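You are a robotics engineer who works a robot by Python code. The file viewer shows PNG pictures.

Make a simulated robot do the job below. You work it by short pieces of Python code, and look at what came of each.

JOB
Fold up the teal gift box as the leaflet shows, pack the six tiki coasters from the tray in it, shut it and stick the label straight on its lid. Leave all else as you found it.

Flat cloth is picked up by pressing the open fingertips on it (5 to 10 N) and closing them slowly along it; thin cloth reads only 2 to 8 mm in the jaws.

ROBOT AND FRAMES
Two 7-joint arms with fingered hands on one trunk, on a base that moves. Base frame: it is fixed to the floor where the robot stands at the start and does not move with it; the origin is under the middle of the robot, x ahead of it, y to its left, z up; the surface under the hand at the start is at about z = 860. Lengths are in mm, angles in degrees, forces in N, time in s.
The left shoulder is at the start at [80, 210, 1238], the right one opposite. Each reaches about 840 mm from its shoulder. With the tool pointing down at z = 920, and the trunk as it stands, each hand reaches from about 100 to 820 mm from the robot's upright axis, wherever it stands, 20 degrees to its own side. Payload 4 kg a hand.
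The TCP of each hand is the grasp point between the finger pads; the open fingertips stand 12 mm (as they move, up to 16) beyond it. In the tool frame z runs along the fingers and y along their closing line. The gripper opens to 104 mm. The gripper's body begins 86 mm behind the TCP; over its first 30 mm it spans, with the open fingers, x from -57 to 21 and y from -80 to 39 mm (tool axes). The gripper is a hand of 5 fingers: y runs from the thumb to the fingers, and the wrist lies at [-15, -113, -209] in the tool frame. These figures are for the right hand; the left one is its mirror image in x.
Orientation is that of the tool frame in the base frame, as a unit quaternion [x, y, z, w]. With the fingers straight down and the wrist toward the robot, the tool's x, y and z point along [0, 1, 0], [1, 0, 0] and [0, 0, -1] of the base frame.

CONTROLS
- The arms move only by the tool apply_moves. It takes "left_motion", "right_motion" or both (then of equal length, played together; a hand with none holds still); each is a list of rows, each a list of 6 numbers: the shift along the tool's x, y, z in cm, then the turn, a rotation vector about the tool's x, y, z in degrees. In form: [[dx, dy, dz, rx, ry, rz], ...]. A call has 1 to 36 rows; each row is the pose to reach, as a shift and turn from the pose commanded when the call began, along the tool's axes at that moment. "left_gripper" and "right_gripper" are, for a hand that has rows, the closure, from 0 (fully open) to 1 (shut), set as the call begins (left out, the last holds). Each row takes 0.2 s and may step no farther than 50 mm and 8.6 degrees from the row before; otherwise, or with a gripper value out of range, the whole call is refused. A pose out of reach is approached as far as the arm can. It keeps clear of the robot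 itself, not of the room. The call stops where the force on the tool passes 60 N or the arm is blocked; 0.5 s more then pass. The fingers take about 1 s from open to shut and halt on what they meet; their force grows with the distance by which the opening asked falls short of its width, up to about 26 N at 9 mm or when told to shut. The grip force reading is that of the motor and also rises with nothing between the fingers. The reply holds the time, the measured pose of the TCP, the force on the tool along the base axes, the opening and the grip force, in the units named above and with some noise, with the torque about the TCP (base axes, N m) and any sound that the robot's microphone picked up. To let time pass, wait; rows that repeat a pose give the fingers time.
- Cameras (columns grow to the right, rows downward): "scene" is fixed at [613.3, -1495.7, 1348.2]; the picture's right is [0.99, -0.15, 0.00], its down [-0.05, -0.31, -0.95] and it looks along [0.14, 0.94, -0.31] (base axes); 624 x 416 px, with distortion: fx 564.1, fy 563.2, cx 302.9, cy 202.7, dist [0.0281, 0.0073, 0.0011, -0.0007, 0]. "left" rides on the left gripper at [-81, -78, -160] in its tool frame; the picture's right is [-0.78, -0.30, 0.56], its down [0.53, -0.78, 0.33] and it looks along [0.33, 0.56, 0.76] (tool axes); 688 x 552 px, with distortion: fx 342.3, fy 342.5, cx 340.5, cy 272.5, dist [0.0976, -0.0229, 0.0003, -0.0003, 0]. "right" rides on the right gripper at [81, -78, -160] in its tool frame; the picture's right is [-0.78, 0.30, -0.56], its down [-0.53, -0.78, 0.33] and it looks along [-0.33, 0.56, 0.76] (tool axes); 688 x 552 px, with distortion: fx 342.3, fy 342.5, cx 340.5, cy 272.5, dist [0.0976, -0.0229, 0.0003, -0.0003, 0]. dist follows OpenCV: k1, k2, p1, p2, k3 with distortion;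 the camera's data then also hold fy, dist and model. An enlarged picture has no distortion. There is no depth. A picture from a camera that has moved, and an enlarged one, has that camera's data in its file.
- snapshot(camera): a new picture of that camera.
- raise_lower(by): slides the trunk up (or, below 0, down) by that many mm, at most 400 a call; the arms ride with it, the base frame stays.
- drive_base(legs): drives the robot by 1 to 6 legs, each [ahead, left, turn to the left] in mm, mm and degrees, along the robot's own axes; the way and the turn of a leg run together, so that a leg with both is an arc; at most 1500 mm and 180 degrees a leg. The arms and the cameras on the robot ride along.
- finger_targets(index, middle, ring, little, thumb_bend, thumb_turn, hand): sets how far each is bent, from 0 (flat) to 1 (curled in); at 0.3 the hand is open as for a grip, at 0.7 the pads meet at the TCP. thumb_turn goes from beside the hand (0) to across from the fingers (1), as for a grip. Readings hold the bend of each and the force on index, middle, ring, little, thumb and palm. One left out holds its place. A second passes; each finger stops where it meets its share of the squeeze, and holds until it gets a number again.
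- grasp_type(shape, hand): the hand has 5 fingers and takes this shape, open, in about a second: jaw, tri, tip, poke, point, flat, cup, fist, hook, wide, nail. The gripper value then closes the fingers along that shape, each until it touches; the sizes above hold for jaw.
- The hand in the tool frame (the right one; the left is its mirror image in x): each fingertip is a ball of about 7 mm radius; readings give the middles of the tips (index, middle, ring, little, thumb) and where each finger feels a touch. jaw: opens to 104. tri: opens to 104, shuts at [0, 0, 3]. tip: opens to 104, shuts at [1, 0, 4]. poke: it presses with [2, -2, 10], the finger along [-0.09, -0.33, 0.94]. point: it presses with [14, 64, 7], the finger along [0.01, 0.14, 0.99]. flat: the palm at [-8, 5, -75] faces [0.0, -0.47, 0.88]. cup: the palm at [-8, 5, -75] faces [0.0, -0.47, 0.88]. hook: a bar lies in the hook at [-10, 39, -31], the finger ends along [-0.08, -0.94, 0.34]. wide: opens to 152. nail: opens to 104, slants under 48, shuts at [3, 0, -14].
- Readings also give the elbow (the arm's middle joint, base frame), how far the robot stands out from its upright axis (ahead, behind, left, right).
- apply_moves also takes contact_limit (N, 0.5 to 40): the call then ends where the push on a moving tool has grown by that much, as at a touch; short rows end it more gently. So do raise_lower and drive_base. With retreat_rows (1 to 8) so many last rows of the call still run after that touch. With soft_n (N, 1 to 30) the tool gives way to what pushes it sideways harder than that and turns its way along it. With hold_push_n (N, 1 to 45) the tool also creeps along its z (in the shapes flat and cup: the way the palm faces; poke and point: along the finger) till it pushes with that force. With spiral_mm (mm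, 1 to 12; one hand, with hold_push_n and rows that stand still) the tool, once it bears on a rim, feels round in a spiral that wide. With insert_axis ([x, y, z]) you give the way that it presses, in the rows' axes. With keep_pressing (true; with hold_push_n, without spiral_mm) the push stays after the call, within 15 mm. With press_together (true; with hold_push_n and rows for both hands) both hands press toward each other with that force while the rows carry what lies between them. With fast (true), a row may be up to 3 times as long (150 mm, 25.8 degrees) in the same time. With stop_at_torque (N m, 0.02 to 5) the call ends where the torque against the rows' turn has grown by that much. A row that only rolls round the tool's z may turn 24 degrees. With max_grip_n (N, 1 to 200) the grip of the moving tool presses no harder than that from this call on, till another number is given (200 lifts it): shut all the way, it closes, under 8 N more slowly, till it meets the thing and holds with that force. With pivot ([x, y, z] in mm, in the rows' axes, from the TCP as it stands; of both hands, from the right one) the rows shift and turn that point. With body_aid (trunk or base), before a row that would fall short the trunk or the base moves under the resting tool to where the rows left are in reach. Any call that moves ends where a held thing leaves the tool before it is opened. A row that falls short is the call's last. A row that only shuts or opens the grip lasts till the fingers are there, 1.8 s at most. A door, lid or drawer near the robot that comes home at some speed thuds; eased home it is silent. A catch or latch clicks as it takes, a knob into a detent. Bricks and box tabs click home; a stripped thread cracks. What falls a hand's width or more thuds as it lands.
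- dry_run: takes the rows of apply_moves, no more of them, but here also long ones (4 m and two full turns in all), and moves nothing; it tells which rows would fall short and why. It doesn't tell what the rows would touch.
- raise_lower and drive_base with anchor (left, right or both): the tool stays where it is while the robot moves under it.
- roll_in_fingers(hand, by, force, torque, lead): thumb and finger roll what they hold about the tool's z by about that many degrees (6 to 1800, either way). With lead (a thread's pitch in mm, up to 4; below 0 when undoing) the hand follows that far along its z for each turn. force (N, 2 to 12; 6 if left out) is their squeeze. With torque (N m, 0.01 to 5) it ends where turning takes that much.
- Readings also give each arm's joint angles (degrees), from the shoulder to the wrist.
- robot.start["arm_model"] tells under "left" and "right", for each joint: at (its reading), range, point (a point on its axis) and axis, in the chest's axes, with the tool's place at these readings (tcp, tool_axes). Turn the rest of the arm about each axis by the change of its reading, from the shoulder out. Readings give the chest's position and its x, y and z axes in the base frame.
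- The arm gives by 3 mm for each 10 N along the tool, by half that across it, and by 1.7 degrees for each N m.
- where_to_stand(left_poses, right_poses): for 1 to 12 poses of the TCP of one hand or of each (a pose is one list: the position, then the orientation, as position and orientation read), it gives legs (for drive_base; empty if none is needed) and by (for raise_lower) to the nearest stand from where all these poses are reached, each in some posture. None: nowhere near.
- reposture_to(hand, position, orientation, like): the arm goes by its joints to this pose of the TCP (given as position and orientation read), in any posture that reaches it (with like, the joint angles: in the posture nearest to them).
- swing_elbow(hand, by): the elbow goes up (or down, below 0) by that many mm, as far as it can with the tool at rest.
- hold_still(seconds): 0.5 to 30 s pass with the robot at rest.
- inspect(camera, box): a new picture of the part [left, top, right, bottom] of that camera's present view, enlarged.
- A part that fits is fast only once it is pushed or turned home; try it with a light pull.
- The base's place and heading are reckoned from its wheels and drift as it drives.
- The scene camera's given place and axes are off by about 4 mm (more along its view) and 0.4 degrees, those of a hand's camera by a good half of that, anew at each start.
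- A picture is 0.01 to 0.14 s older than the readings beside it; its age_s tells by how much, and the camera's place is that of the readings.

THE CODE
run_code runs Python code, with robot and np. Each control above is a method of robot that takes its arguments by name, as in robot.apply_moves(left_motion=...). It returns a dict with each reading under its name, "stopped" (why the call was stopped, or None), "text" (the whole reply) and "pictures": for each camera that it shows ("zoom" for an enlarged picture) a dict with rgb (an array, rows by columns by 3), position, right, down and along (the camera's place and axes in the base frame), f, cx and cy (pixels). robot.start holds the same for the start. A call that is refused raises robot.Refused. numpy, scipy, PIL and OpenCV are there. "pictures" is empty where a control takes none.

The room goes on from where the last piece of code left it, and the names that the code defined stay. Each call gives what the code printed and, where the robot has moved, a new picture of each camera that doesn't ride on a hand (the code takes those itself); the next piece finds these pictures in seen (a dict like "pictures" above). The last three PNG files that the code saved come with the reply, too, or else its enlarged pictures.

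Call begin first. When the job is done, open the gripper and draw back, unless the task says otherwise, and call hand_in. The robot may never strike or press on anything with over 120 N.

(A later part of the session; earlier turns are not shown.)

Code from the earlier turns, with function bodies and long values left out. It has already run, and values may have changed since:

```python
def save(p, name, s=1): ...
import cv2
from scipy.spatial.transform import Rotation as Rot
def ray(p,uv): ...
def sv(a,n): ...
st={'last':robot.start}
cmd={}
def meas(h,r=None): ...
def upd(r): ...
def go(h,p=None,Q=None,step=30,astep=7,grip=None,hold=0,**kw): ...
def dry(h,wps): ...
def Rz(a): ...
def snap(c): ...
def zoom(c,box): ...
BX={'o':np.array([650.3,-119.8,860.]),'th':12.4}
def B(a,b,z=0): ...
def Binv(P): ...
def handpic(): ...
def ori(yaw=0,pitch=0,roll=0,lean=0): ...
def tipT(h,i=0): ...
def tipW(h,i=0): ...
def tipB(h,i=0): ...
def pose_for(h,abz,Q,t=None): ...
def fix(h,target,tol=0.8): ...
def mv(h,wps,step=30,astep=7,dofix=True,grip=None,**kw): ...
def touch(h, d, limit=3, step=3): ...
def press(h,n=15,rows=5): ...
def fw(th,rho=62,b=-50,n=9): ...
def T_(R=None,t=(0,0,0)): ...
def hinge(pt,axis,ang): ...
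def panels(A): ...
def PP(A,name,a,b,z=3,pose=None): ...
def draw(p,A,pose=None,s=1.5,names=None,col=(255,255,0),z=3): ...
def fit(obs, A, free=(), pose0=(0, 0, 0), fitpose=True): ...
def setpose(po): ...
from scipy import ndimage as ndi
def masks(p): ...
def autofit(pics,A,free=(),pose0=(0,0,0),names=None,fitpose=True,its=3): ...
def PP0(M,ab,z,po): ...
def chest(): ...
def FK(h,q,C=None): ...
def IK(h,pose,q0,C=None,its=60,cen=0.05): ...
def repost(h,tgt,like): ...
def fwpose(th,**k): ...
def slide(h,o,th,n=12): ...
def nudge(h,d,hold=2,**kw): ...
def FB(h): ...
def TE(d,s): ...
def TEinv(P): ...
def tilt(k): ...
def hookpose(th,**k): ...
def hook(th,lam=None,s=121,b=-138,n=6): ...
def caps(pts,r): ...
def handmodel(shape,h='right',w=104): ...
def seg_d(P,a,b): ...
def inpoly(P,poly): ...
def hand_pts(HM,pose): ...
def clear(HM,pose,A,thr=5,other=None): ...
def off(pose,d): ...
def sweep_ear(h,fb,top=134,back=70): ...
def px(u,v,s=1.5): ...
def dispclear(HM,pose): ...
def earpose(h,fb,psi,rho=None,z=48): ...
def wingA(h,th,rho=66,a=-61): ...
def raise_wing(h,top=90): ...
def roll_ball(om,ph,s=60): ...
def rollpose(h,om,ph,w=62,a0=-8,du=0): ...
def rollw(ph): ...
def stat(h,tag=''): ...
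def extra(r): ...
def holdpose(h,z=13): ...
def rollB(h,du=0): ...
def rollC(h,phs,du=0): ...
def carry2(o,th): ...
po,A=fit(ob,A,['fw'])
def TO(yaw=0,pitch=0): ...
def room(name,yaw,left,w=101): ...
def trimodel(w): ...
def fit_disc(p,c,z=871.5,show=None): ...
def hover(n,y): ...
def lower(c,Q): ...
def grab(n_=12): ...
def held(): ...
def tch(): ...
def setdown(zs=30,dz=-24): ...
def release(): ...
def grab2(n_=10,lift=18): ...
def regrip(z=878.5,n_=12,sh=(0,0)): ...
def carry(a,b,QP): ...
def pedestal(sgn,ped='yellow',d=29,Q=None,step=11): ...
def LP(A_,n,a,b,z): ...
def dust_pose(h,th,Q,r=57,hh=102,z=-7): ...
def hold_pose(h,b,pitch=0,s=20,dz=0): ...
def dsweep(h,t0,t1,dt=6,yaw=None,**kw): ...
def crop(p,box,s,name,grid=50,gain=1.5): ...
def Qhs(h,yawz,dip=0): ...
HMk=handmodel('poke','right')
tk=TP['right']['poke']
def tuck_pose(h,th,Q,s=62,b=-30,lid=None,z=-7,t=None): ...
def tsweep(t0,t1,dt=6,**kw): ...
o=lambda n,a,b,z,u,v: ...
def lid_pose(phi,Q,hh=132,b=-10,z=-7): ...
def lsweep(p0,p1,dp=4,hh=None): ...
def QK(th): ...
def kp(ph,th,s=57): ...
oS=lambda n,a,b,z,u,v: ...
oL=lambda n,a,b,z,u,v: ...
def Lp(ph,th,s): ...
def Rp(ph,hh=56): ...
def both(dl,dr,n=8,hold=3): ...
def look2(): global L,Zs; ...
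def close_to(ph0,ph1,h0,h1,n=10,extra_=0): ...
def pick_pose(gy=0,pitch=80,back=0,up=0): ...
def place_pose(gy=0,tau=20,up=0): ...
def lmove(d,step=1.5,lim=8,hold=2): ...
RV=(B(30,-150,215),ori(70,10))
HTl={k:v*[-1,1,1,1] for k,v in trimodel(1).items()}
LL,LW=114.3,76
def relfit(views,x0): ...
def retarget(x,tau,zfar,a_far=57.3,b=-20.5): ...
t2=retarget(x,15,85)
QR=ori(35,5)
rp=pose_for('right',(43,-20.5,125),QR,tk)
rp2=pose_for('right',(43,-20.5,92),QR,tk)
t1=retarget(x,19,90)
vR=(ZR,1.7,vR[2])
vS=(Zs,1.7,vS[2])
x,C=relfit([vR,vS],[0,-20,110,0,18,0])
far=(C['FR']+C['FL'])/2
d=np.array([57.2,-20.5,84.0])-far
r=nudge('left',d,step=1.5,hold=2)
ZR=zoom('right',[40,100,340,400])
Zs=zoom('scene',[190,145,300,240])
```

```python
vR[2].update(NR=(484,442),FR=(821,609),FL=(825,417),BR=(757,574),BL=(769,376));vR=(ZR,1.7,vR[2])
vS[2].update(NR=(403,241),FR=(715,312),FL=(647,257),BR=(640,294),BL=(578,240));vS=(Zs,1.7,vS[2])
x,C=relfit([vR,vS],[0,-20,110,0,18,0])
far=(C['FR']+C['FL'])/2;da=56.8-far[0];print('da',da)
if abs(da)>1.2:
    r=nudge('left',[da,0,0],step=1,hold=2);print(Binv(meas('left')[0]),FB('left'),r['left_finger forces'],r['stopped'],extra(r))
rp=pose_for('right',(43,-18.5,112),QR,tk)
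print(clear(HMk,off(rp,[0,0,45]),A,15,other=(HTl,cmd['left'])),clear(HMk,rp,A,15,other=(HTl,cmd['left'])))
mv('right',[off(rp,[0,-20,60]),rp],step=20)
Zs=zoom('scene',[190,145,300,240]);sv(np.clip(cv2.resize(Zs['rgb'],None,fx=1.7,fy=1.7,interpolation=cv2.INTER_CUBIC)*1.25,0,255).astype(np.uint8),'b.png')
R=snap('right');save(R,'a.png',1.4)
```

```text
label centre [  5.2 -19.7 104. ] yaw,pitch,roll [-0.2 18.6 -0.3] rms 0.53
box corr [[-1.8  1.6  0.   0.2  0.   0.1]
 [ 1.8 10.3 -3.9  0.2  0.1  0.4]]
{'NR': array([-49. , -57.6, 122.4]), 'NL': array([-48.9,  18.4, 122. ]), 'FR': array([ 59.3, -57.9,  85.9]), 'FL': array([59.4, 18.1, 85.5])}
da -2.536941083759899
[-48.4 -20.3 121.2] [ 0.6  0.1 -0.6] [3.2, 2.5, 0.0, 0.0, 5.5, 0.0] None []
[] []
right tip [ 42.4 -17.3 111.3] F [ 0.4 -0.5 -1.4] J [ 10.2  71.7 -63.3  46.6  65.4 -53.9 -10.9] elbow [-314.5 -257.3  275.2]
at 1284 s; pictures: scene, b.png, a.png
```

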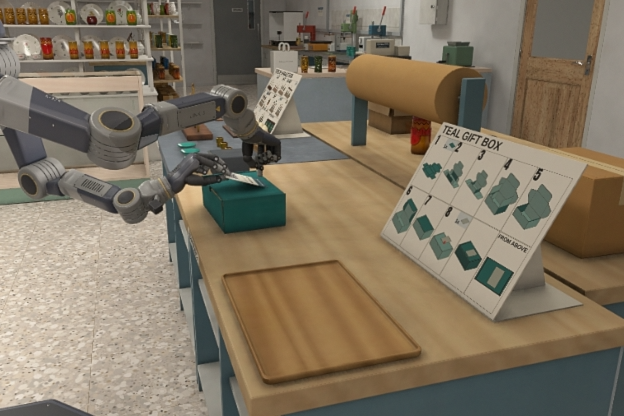

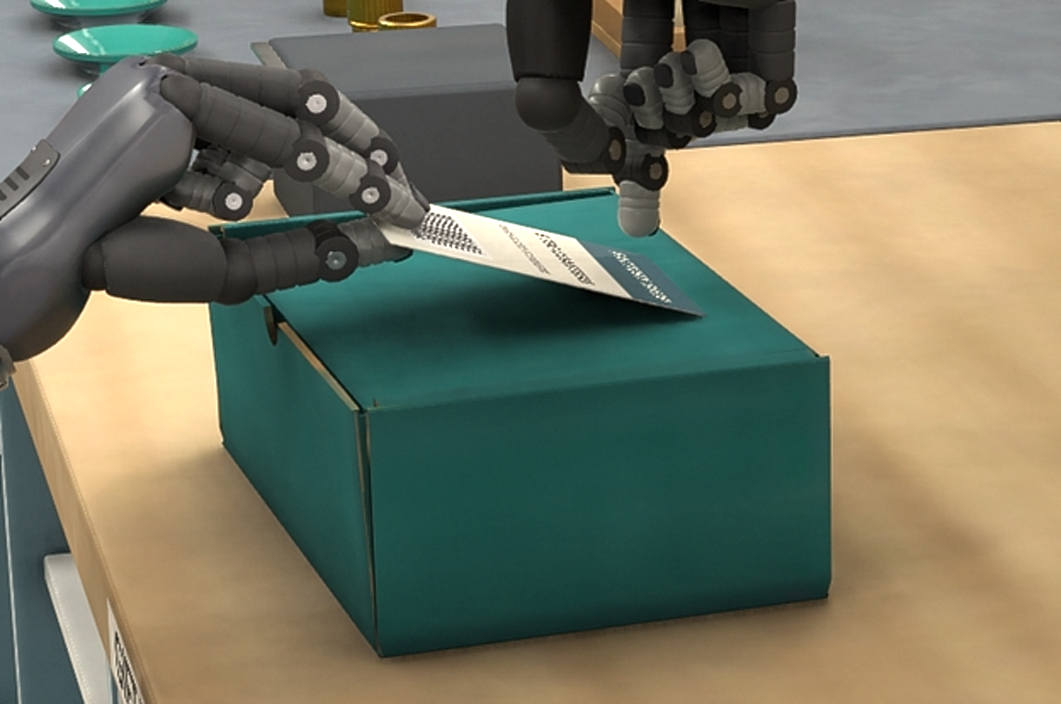

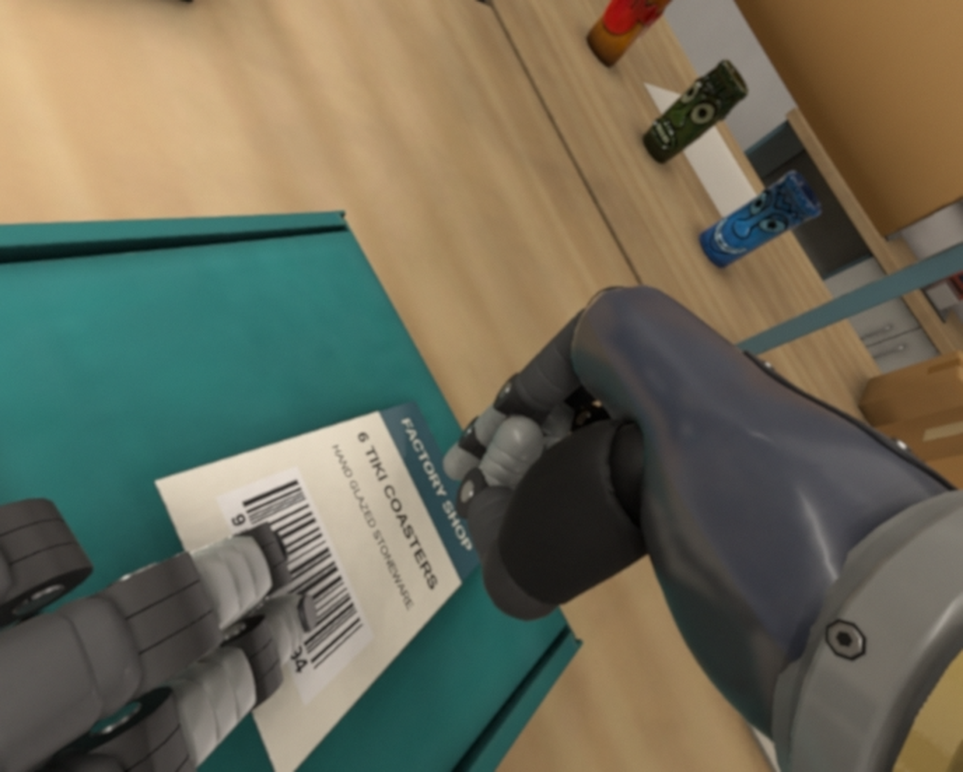

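```python
vS[2].update(NR=(389,243),FR=(704,317),FL=(648,258),BR=(630,297),BL=(580,240));vS=(Zs,1.7,vS[2])
vR2=(R,1.4,dict(ltb=(345,212),rtb=(581,643),NL=(155,480),FL=(414,403),BL=(379,411),BR=(460,584)))
x,C=relfit([vR2,vS],[0,-20,110,0,18,0])
Z=zoom('right',[90,140,440,552]);save(Z,'a.png',1.5)
Zs2=zoom('scene',[222,165,272,198]);save(Zs2,'b.png',1.5);print(st['last']['left_finger forces'],st['last']['left_ft_force'])
```

```text
label centre [  2.6 -19.  103.5] yaw,pitch,roll [-2.9 18.1  0.2] rms 0.62
box corr [[-1.4  1.  -0.8  0.6  0.1  0.4]
 [ 2.  10.1 -3.8  0.3  0.2  0.3]]
{'NR': array([-53.6, -54.2, 121.2]), 'NL': array([-49.7,  21.7, 121.4]), 'FR': array([ 54.9, -59.7,  85.6]), 'FL': array([58.8, 16.2, 85.8])}
[3.0, 2.3, 0.0, 0.0, 5.3, 0.1] [-0.4, 0.1, -0.5]
at 1284 s; pictures: a.png, b.png
```

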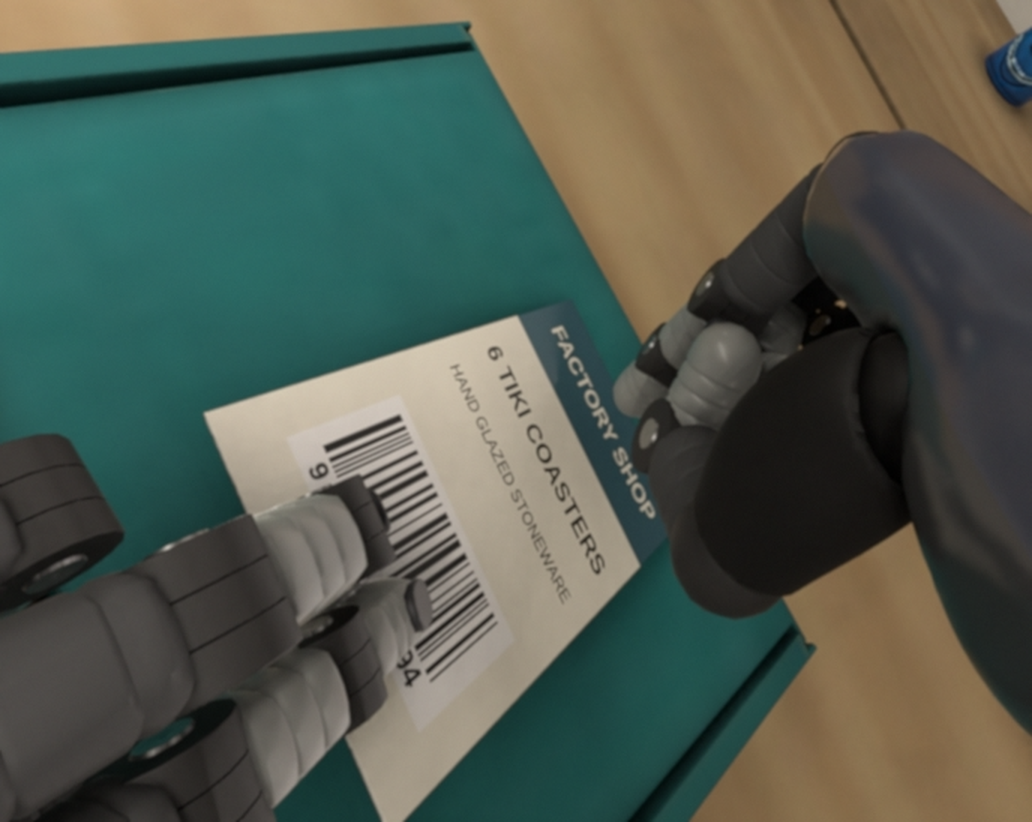

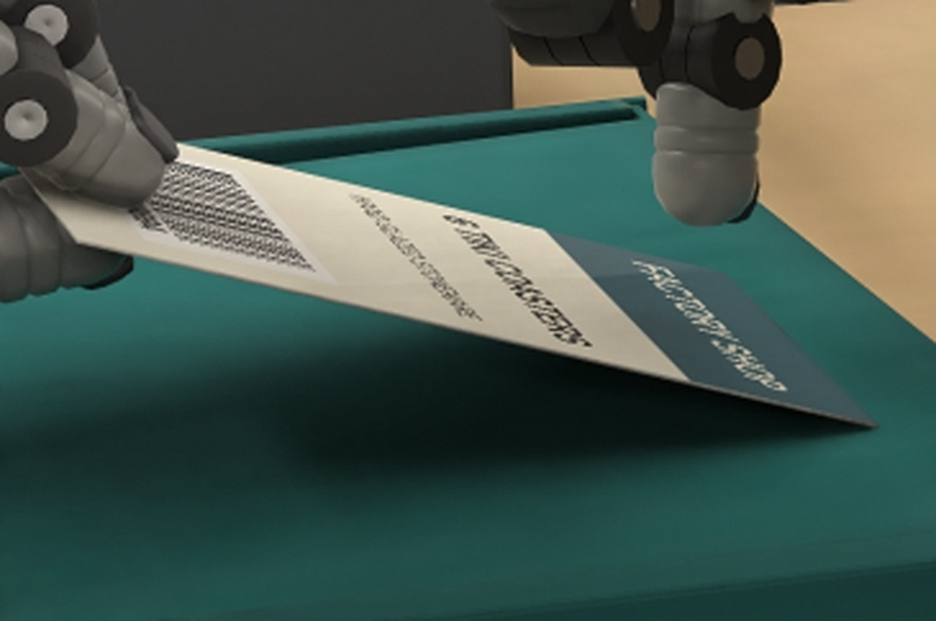

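```python
mv('right',[off(rp,[0,-20,60]),RV],step=25)
def views():
    global ZR,Zs
    ZR=zoom('right',[40,100,340,400]);sv(np.clip(cv2.resize(ZR['rgb'],None,fx=1.7,fy=1.7,interpolation=cv2.INTER_CUBIC)*1.25,0,255).astype(np.uint8),'a.png')
    Zs=zoom('scene',[190,145,300,240]);sv(np.clip(cv2.resize(Zs['rgb'],None,fx=1.7,fy=1.7,interpolation=cv2.INTER_CUBIC)*1.25,0,255).astype(np.uint8),'b.png')
ZRb=zoom('right',[40,100,340,400]);sv(np.clip(cv2.resize(ZRb['rgb'],None,fx=1.7,fy=1.7,interpolation=cv2.INTER_CUBIC)*1.25,0,255).astype(np.uint8),'c.png')
r=nudge('left',[0,0,6],step=1,hold=3);print(Binv(meas('left')[0]),FB('left'),r['left_finger forces'],r['stopped'],extra(r))
views()
```

```text
right tip [  27.8 -148.1  212.9] F [ 0.9 -0.  -0.3] J [ 13.6  86.9 -45.3  15.8  91.2 -85.4 -74.8] elbow [-306.2 -275.5  348. ]
[-48.6 -20.6 125.9] [-0.1 -0.5  0. ] [3.3, 2.7, 0.0, 0.0, 6.0, 0.0] None []
at 1290 s; pictures: scene, c.png, a.png, b.png
```

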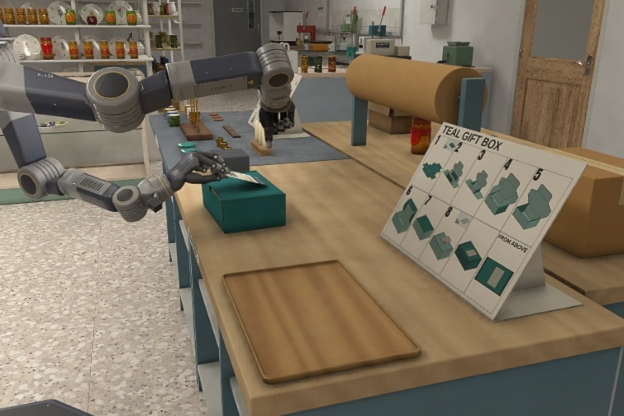

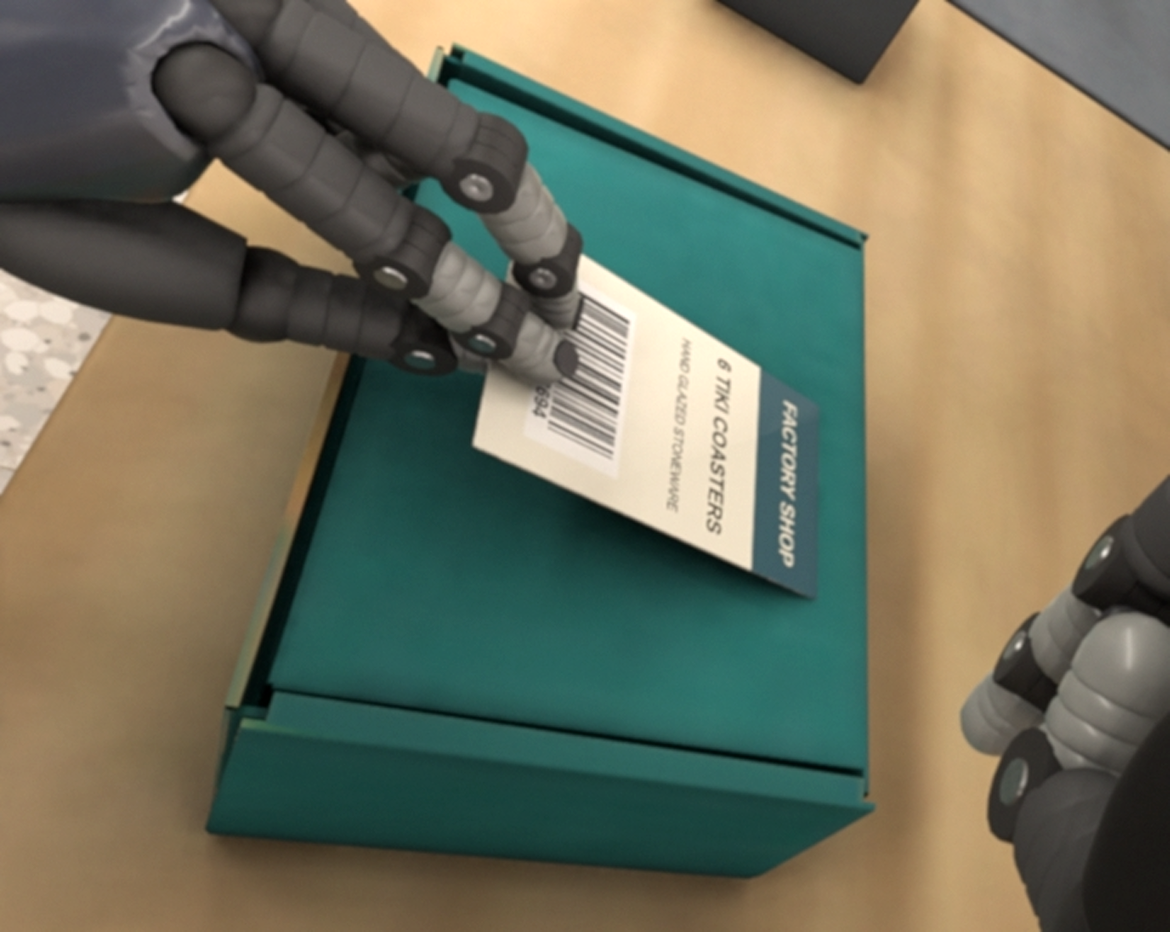

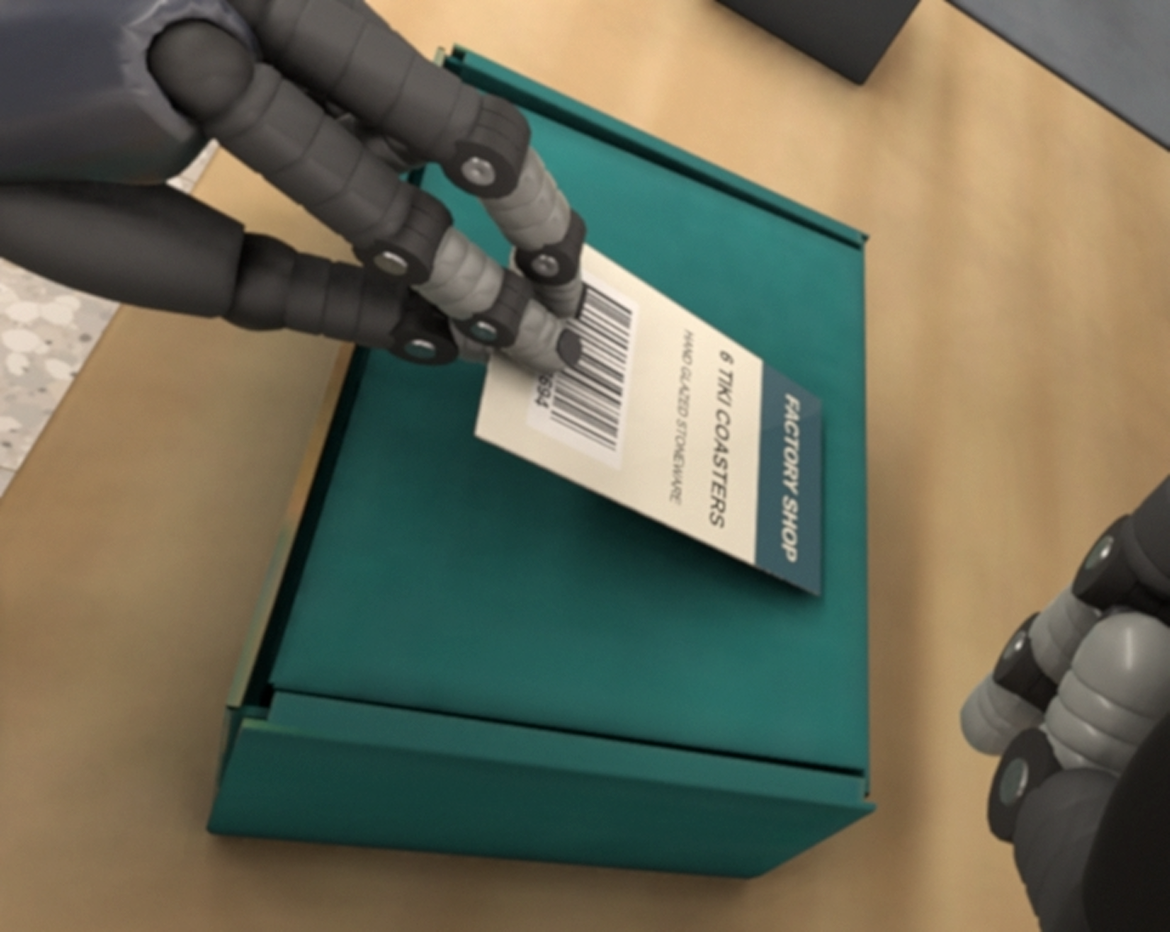

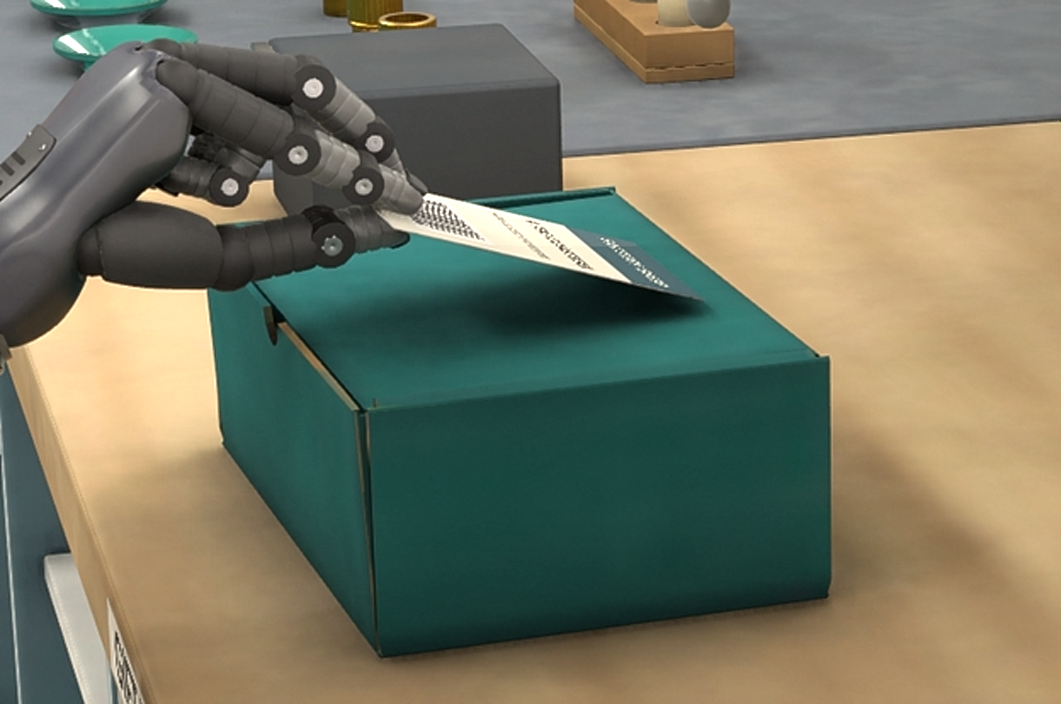

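```python
vR=(ZR,1.7,dict(rbf=(207,830),rbb=(753,878),rtf=(243,726),rtb=(875,807),ltb=(868,235),ltf=(455,44),ftr=(226,707),NR=(474,435),FR=(820,597),FL=(822,399),BR=(755,563),BL=(763,360)))
vS[2].update(NR=(394,228),FR=(704,300),FL=(632,241),BR=(631,283),BL=(563,224));vS=(Zs,1.7,vS[2])
x,C=relfit([vR,vS],[0,-20,110,0,18,0])
def labaxis(Z):
    g=Z['rgb'].astype(float);m=(g[...,0]>150)&(g[...,1]>140)&(g[...,2]>115)&(g[...,2]>0.74*g[...,0])
    m[:130]=False;m[:,:265]=False;m[:,490:]=False;m[380:]=False
    m=ndi.binary_fill_holes(ndi.binary_closing(m,iterations=2));l,n=ndi.label(m);k=np.argmax(np.bincount(l.ravel())[1:])+1;m=l==k
    cs=np.arange(300,435,5);rows=[np.nonzero(m[:,c])[0].max() for c in cs];pf=np.polyfit(cs,rows,1)
    return round(np.degrees(np.arctan(pf[0])),2),round(np.polyval(pf,430),1)
print(labaxis(ZRb),labaxis(ZR))
for i in range(6):
    r=upd(robot.hold_still(seconds=0.7));Z=zoom('right',[40,100,340,400]);print(labaxis(Z),r['left_finger forces'],r['left_fingertips'][:2],r['left_fingertips'][4])
```

```text
label centre [  1.2 -19.5 109.5] yaw,pitch,roll [ 1.4 18.9  1.1] rms 0.51
box corr [[-2.6  2.7 -0.   0.3 -0.   0.1]
 [ 1.7 10.3 -3.9  0.2  0.2  0.4]]
{'NR': array([-52.1, -58.8, 127.3]), 'NL': array([-53.5,  17.1, 128.7]), 'FR': array([ 56. , -56.1,  90.3]), 'FL': array([54.6, 19.9, 91.6])}
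(np.float64(24.24), np.float64(329.2)) (np.float64(25.18), np.float64(324.7))
(np.float64(25.21), np.float64(324.9)) [3.3, 2.7, 0.0, 0.1, 6.0, 0.0] [[-9.4, 3.6, 5.3], [8.6, 5.1, 4.2]] [-0.4, -7.7, 3.6]
(np.float64(25.18), np.float64(324.7)) [3.3, 2.7, 0.0, 0.0, 6.1, 0.1] [[-9.4, 3.6, 5.3], [8.6, 5.1, 4.2]] [-0.4, -7.7, 3.6]
(np.float64(25.18), np.float64(324.7)) [3.3, 2.6, 0.1, 0.1, 6.0, 0.0] [[-9.4, 3.6, 5.3], [8.6, 5.1, 4.2]] [-0.4, -7.7, 3.6]
(np.float64(25.13), np.float64(324.9)) [3.3, 2.6, 0.0, 0.0, 5.9, 0.0] [[-9.4, 3.6, 5.3], [8.6, 5.1, 4.2]] [-0.4, -7.7, 3.6]
(np.float64(25.18), np.float64(324.7)) [3.3, 2.7, 0.0, 0.1, 6.1, 0.0] [[-9.4, 3.6, 5.3], [8.6, 5.1, 4.2]] [-0.4, -7.7, 3.6]
(np.float64(25.09), np.float64(325.1)) [3.4, 2.7, 0.0, 0.1, 6.0, 0.0] [[-9.4, 3.6, 5.3], [8.6, 5.1, 4.2]] [-0.4, -7.7, 3.6]
at 1295 s; pictures: scene, 1245_zoom.png, 1247_zoom.png, 1249_zoom.png
```

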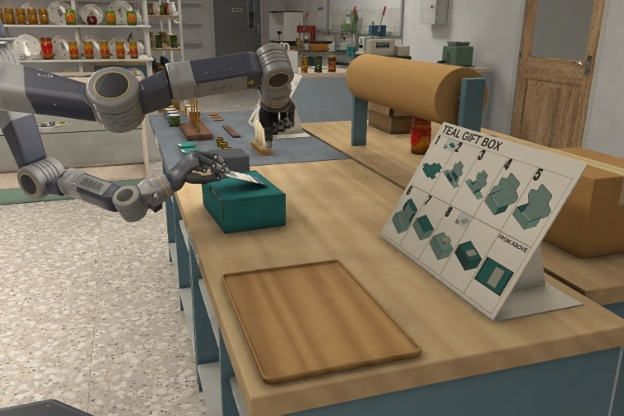

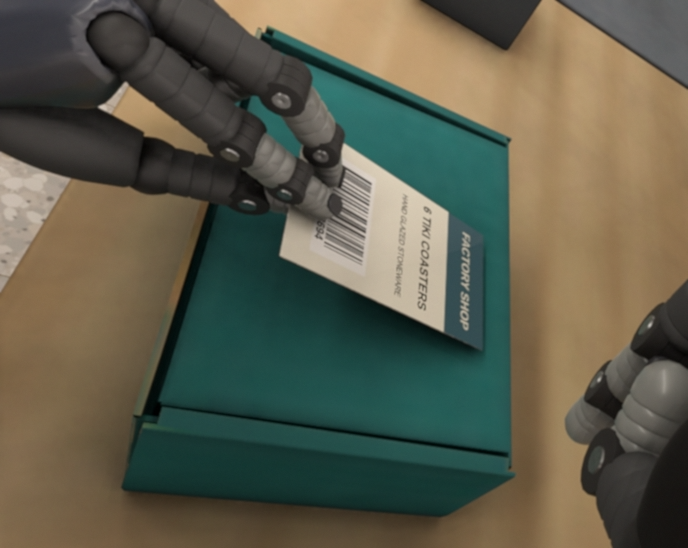

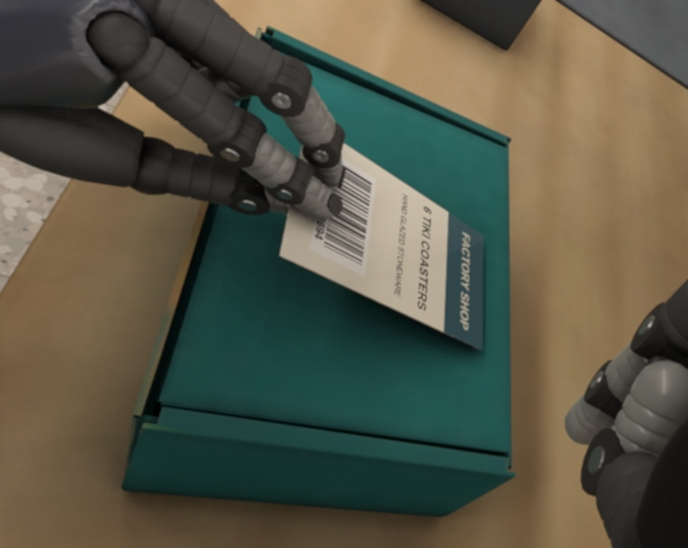

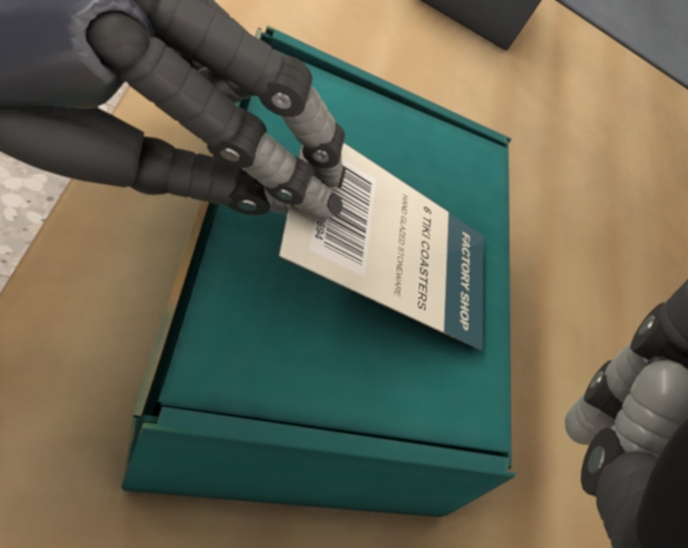

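```python
t1=retarget(x,18.5,89,a_far=57.0)
r=go('left',t1[0],t1[1],step=2,astep=0.7,hold=3,quiet=True);print(Binv(t1[0]),Binv(meas('left')[0]),r['left_finger forces'],r['stopped'])
views()
```

```text
[-47.2 -20.1 123. ] [-46.2 -19.4 123.8] [3.1, 2.4, 0.1, 0.1, 5.8, 0.0] None
at 1296 s; pictures: scene, a.png, b.png
```

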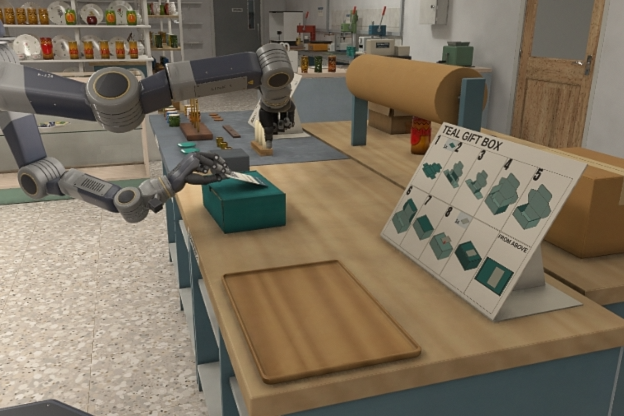

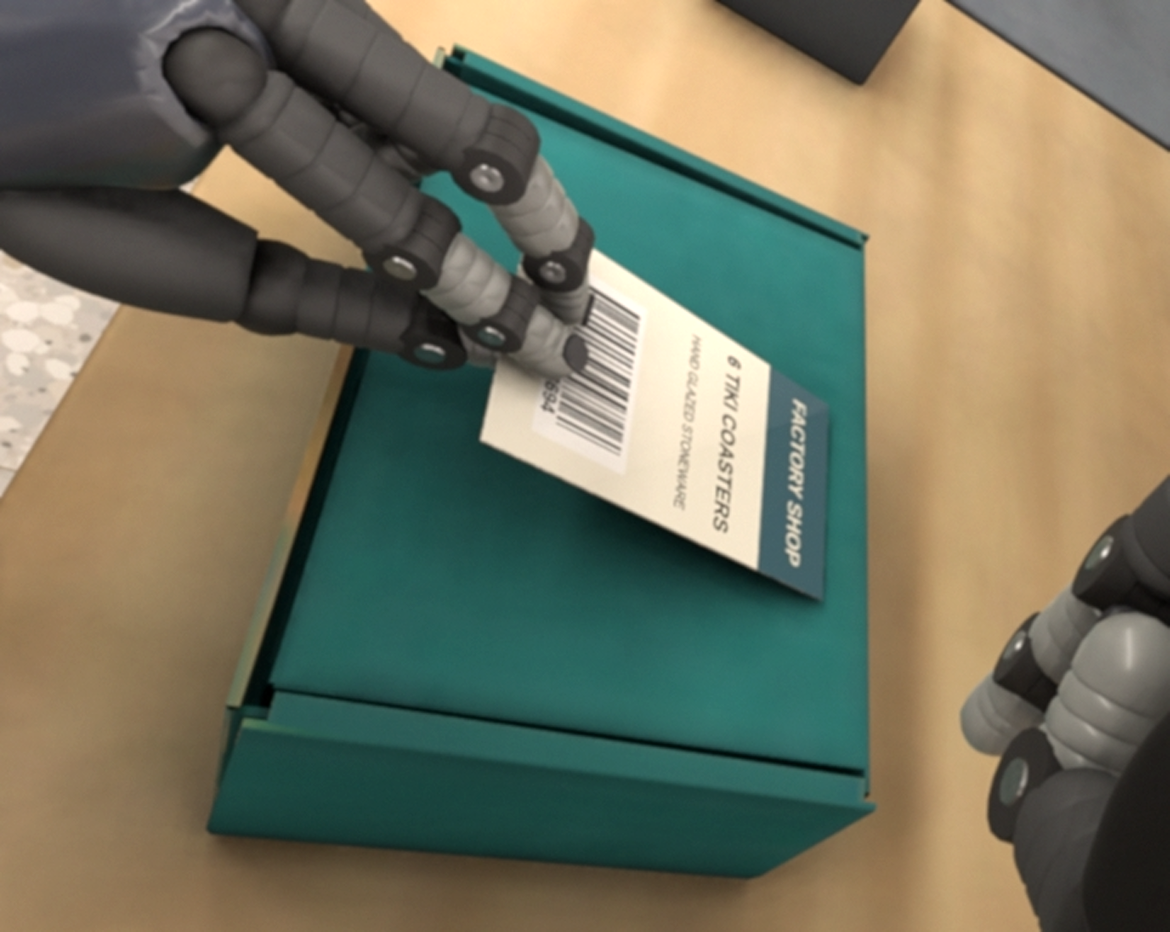

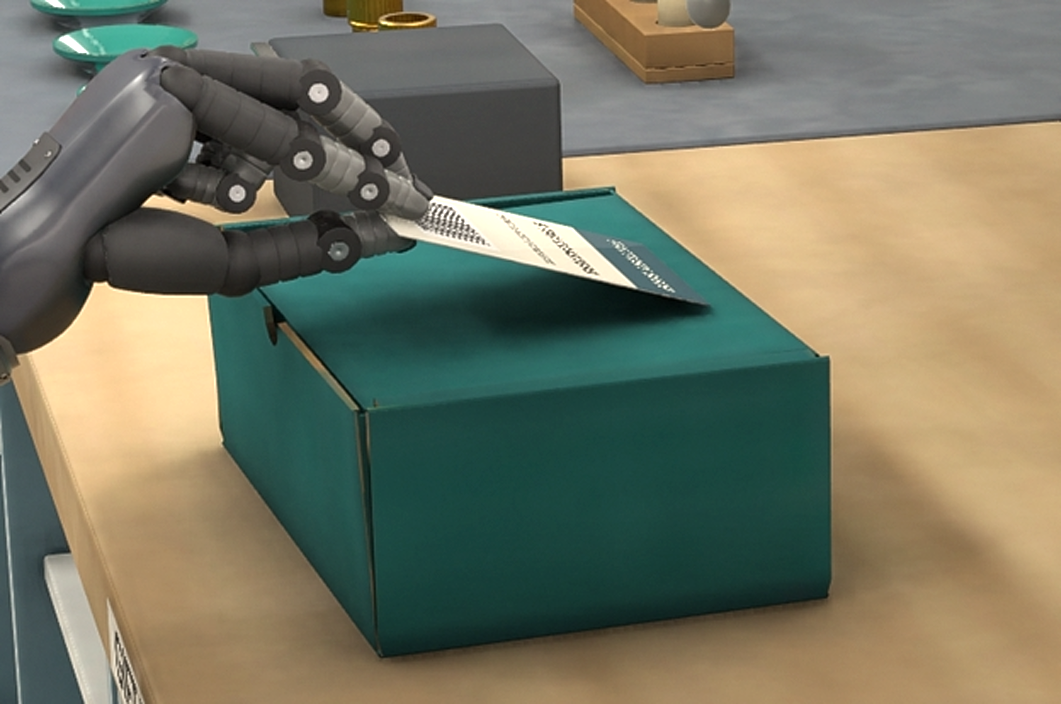

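```python
vR[2].update(NR=(479,440),FR=(822,601),FL=(830,405),BR=(757,569),BL=(771,365));vR=(ZR,1.7,vR[2])
vS[2].update(NR=(400,236),FR=(711,307),FL=(642,244),BR=(636,289),BL=(573,228));vS=(Zs,1.7,vS[2])
x,C=relfit([vR,vS],[0,-20,110,0,18,0])
rp=pose_for('right',(42,-18.0,108),QR,tk)
mv('right',[off(rp,[0,-20,60]),rp],step=20)
Zs=zoom('scene',[190,145,300,240]);sv(np.clip(cv2.resize(Zs['rgb'],None,fx=1.7,fy=1.7,interpolation=cv2.INTER_CUBIC)*1.25,0,255).astype(np.uint8),'b.png')
R=snap('right');save(R,'a.png',1.4)
```

```text
label centre [  4.  -18.8 107.1] yaw,pitch,roll [ 0.6 18.5  2. ] rms 0.51
box corr [[-2.5  2.8  0.   0.3 -0.1  0.1]
 [ 1.8 10.7 -4.1  0.2  0.2  0.4]]
{'NR': array([-50.2, -57.3, 123.9]), 'NL': array([-50.2,  18.6, 126.4]), 'FR': array([ 58.2, -56.2,  87.7]), 'FL': array([58.2, 19.8, 90.2])}
right tip [ 39.9 -17.8 106.7] F [0.4 0.2 0.8] J [ 10.5  71.  -63.9  47.3  65.  -53.4 -10. ] elbow [-320.  -258.2  277. ]
at 1300 s; pictures: scene, b.png, a.png
```

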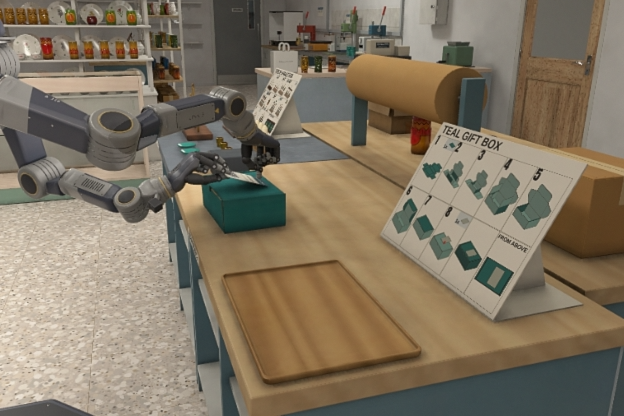

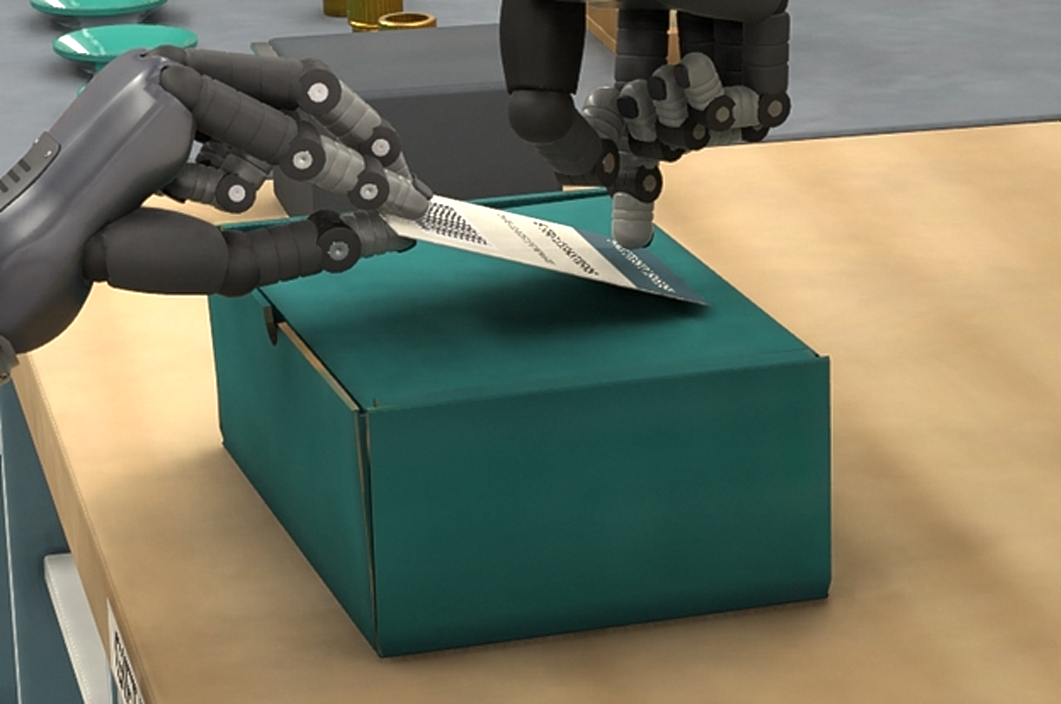

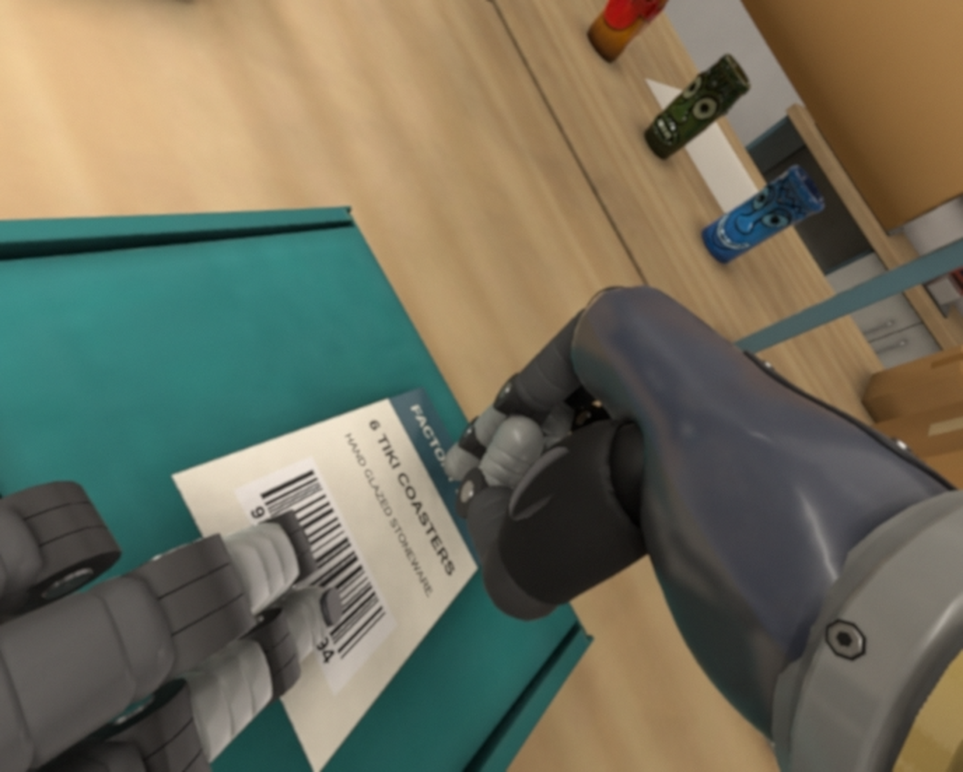

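```python
r=nudge('left',[-0.5,-1.3,-1.0],step=1,hold=1)
r=touch('right',[1,0,-12],2.0,step=1.5);print(FB('right'),r['right_finger forces'],r['left_finger forces'],extra(r))
r=press('right',3,rows=3);print(extra(r),r['left_finger forces'])
Zs=zoom('scene',[190,145,300,240]);sv(np.clip(cv2.resize(Zs['rgb'],None,fx=1.7,fy=1.7,interpolation=cv2.INTER_CUBIC)*1.25,0,255).astype(np.uint8),'b.png')
R=snap('right');save(R,'a.png',1.4)
```

```text
R p [ 711.6 -103.5  960.8] cmd-p [0. 0. 0.] dR 0.0 F [ 0.  -0.4  0.3] w 0.2 ff [0.6 0.1 0.  0.  0.  0. ]
STOPPED: stopped in row 8 (right hand): the force on the tool changed by as much as was asked; the commanded pose now lies on the row's line, as far along as the tool got
  >> right joints allow a turn about the tool's z of: [90.0, -30.0] | stopped in row 8 (right hand): the force on the tool changed by as much as was asked; the commanded pose now lies on the row's line, as far along as the tool got
right touch tip [ 40.9 -18.3  97.8]
[-0.1 -0.4  0.3] [0.6, 0.1, 0.0, 0.0, 0.0, 0.0] [3.7, 2.1, 0.0, 0.0, 6.1, 0.1] ["stopped in row 8 (right hand): the force on the tool changed by as much as was asked; the commanded pose now lies on the row's line, as far along as the tool got"]
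R p [ 711.6 -103.4  960.5] cmd-p [0. 0. 0.] dR 0.0 F [ 0.9 -0.9  2.7] w 0.2 ff [2.8 0.  0.  0.1 0.  0.1]
  >> right joints allow a turn about the tool's z of: [90.0, -30.0]
tip [ 40.9 -18.2  97.5]
[] [3.7, 2.0, 0.1, 0.1, 6.1, 0.0]
at 1304 s; pictures: scene, b.png, a.png
```

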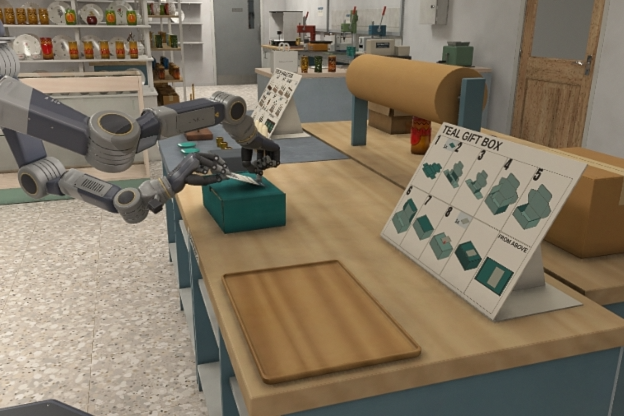

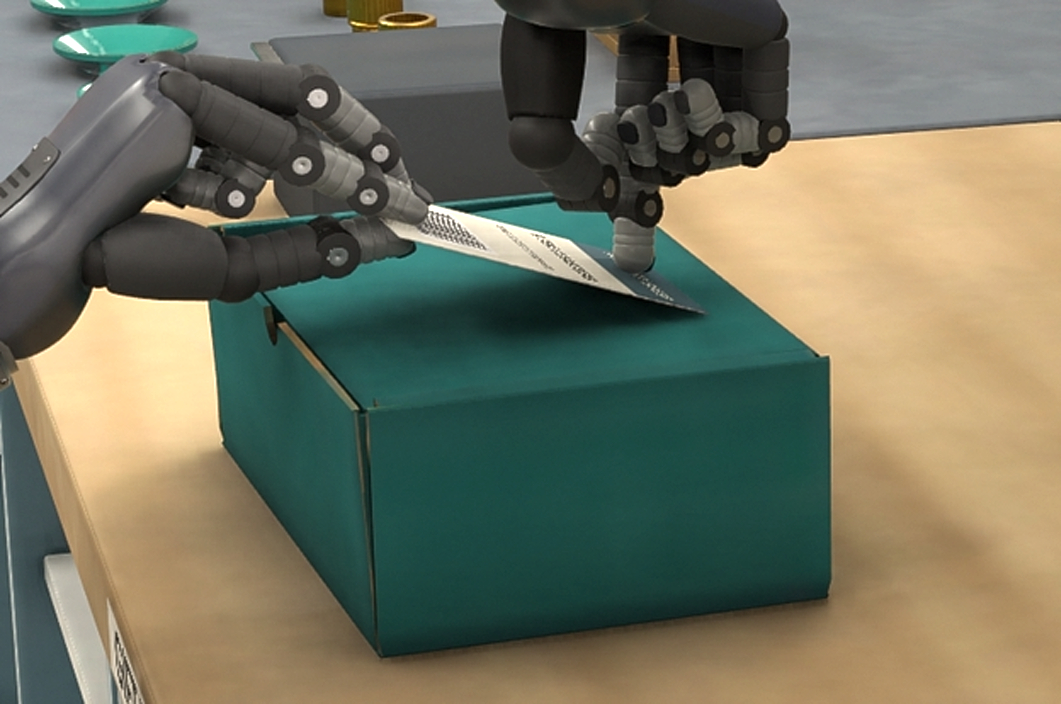

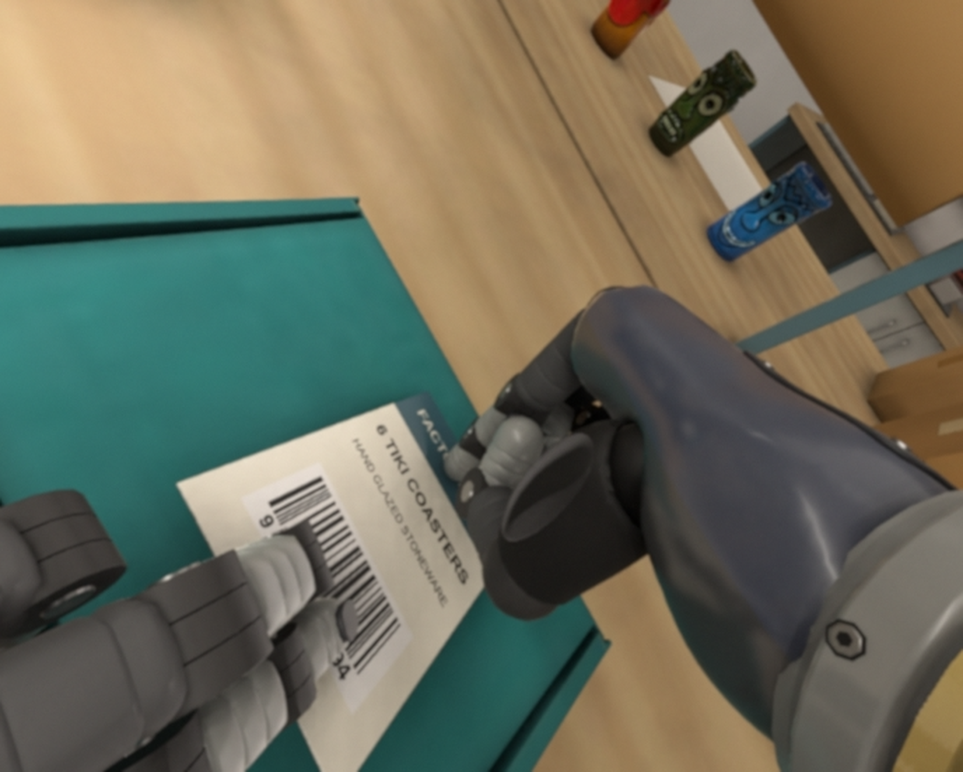

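```python
vS[2].update(NR=(397,239),FR=(706,314),BR=(632,295),BL=(571,240));vS[2].pop('FL',None);vS=(Zs,1.7,vS[2])
vR2=(R,1.4,dict(ltb=(358,199),rtb=(610,644),NL=(176,483),FL=(429,394),BL=(395,403)))
x,C=relfit([vR2,vS],[0,-20,110,0,18,0])
def bp(p,uv,z,s):
    d=ray(p,px(*uv,s));return Binv(p['position']+d*((860+z-p['position'][2])/d[2]))
for n_,a_,b_ in[('wall',((2,206),86),((358,199),86)),('back',((610,644),85),((358,199),85)),('label L',((176,483),121.8),((429,394),85.5))]:
    P,Q_=bp(R,*a_,1.4),bp(R,*b_,1.4);print(n_,P,Q_,np.degrees(np.arctan2(*(Q_-P)[[1,0]])).round(2),np.linalg.norm(P-Q_).round(1))
```

```text
label centre [  2.2 -19.7 104.5] yaw,pitch,roll [-0.3 19.2  0. ] rms 0.56
box corr [[ 0.6  1.1 -1.4  0.4  0.2  0.3]
 [ 2.2 11.2 -4.2  0.3  0.2  0.4]]
{'NR': array([-52. , -57.4, 123.3]), 'NL': array([-51.5,  18.6, 123.3]), 'FR': array([ 56. , -58. ,  85.7]), 'FL': array([56.4, 18. , 85.8])}
wall [-47.6 119.8  86. ] [ 76.5 119.2  86. ] -0.29 124.1
back [  77.1 -116.7   85. ] [ 77.4 119.9  85. ] 89.93 236.6
label L [-50.6  18.6 121.8] [55.7 18.3 85.5] -0.17 112.3
at 1304 s; pictures: none, as the robot has not moved
```

```python
r=upd(robot.apply_moves(left_motion=[[0]*6]*5,left_gripper=0.9,max_grip_n=200));print(r['left_gripper_width'],r['left_finger forces'],r['right_finger forces'],r['stopped'],extra(r))
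Za=zoom('scene',[190,145,300,240]);sv(np.clip(Za['rgb']*1.25,0,255).astype(np.uint8),'c.png')
r=nudge('left',[-34,0,0],step=2.5,hold=4);print(Binv(meas('left')[0]),FB('left'),r['left_finger forces'],r['right_finger forces'],tipB('right'),r['stopped'],extra(r))
Zs=zoom('scene',[190,145,300,240]);sv(np.clip(cv2.resize(Zs['rgb'],None,fx=1.7,fy=1.7,interpolation=cv2.INTER_CUBIC)*1.25,0,255).astype(np.uint8),'b.png')
R=snap('right');save(R,'a.png',1.4)
```

```text
10.3 [0.1, 0.0, 0.0, 0.0, 0.4, 0.0] [2.9, 0.0, 0.0, 0.1, 0.0, 0.1] None []
[-79.5 -20.4 123. ] [-0.5 -0.3  0.2] [0.1, 0.1, 0.0, 0.0, 0.1, 0.0] [3.7, 0.1, 0.1, 0.0, 0.0, 0.1] [ 41.1 -17.9  93.6] None []
at 1310 s; pictures: scene, c.png, b.png, a.png
```

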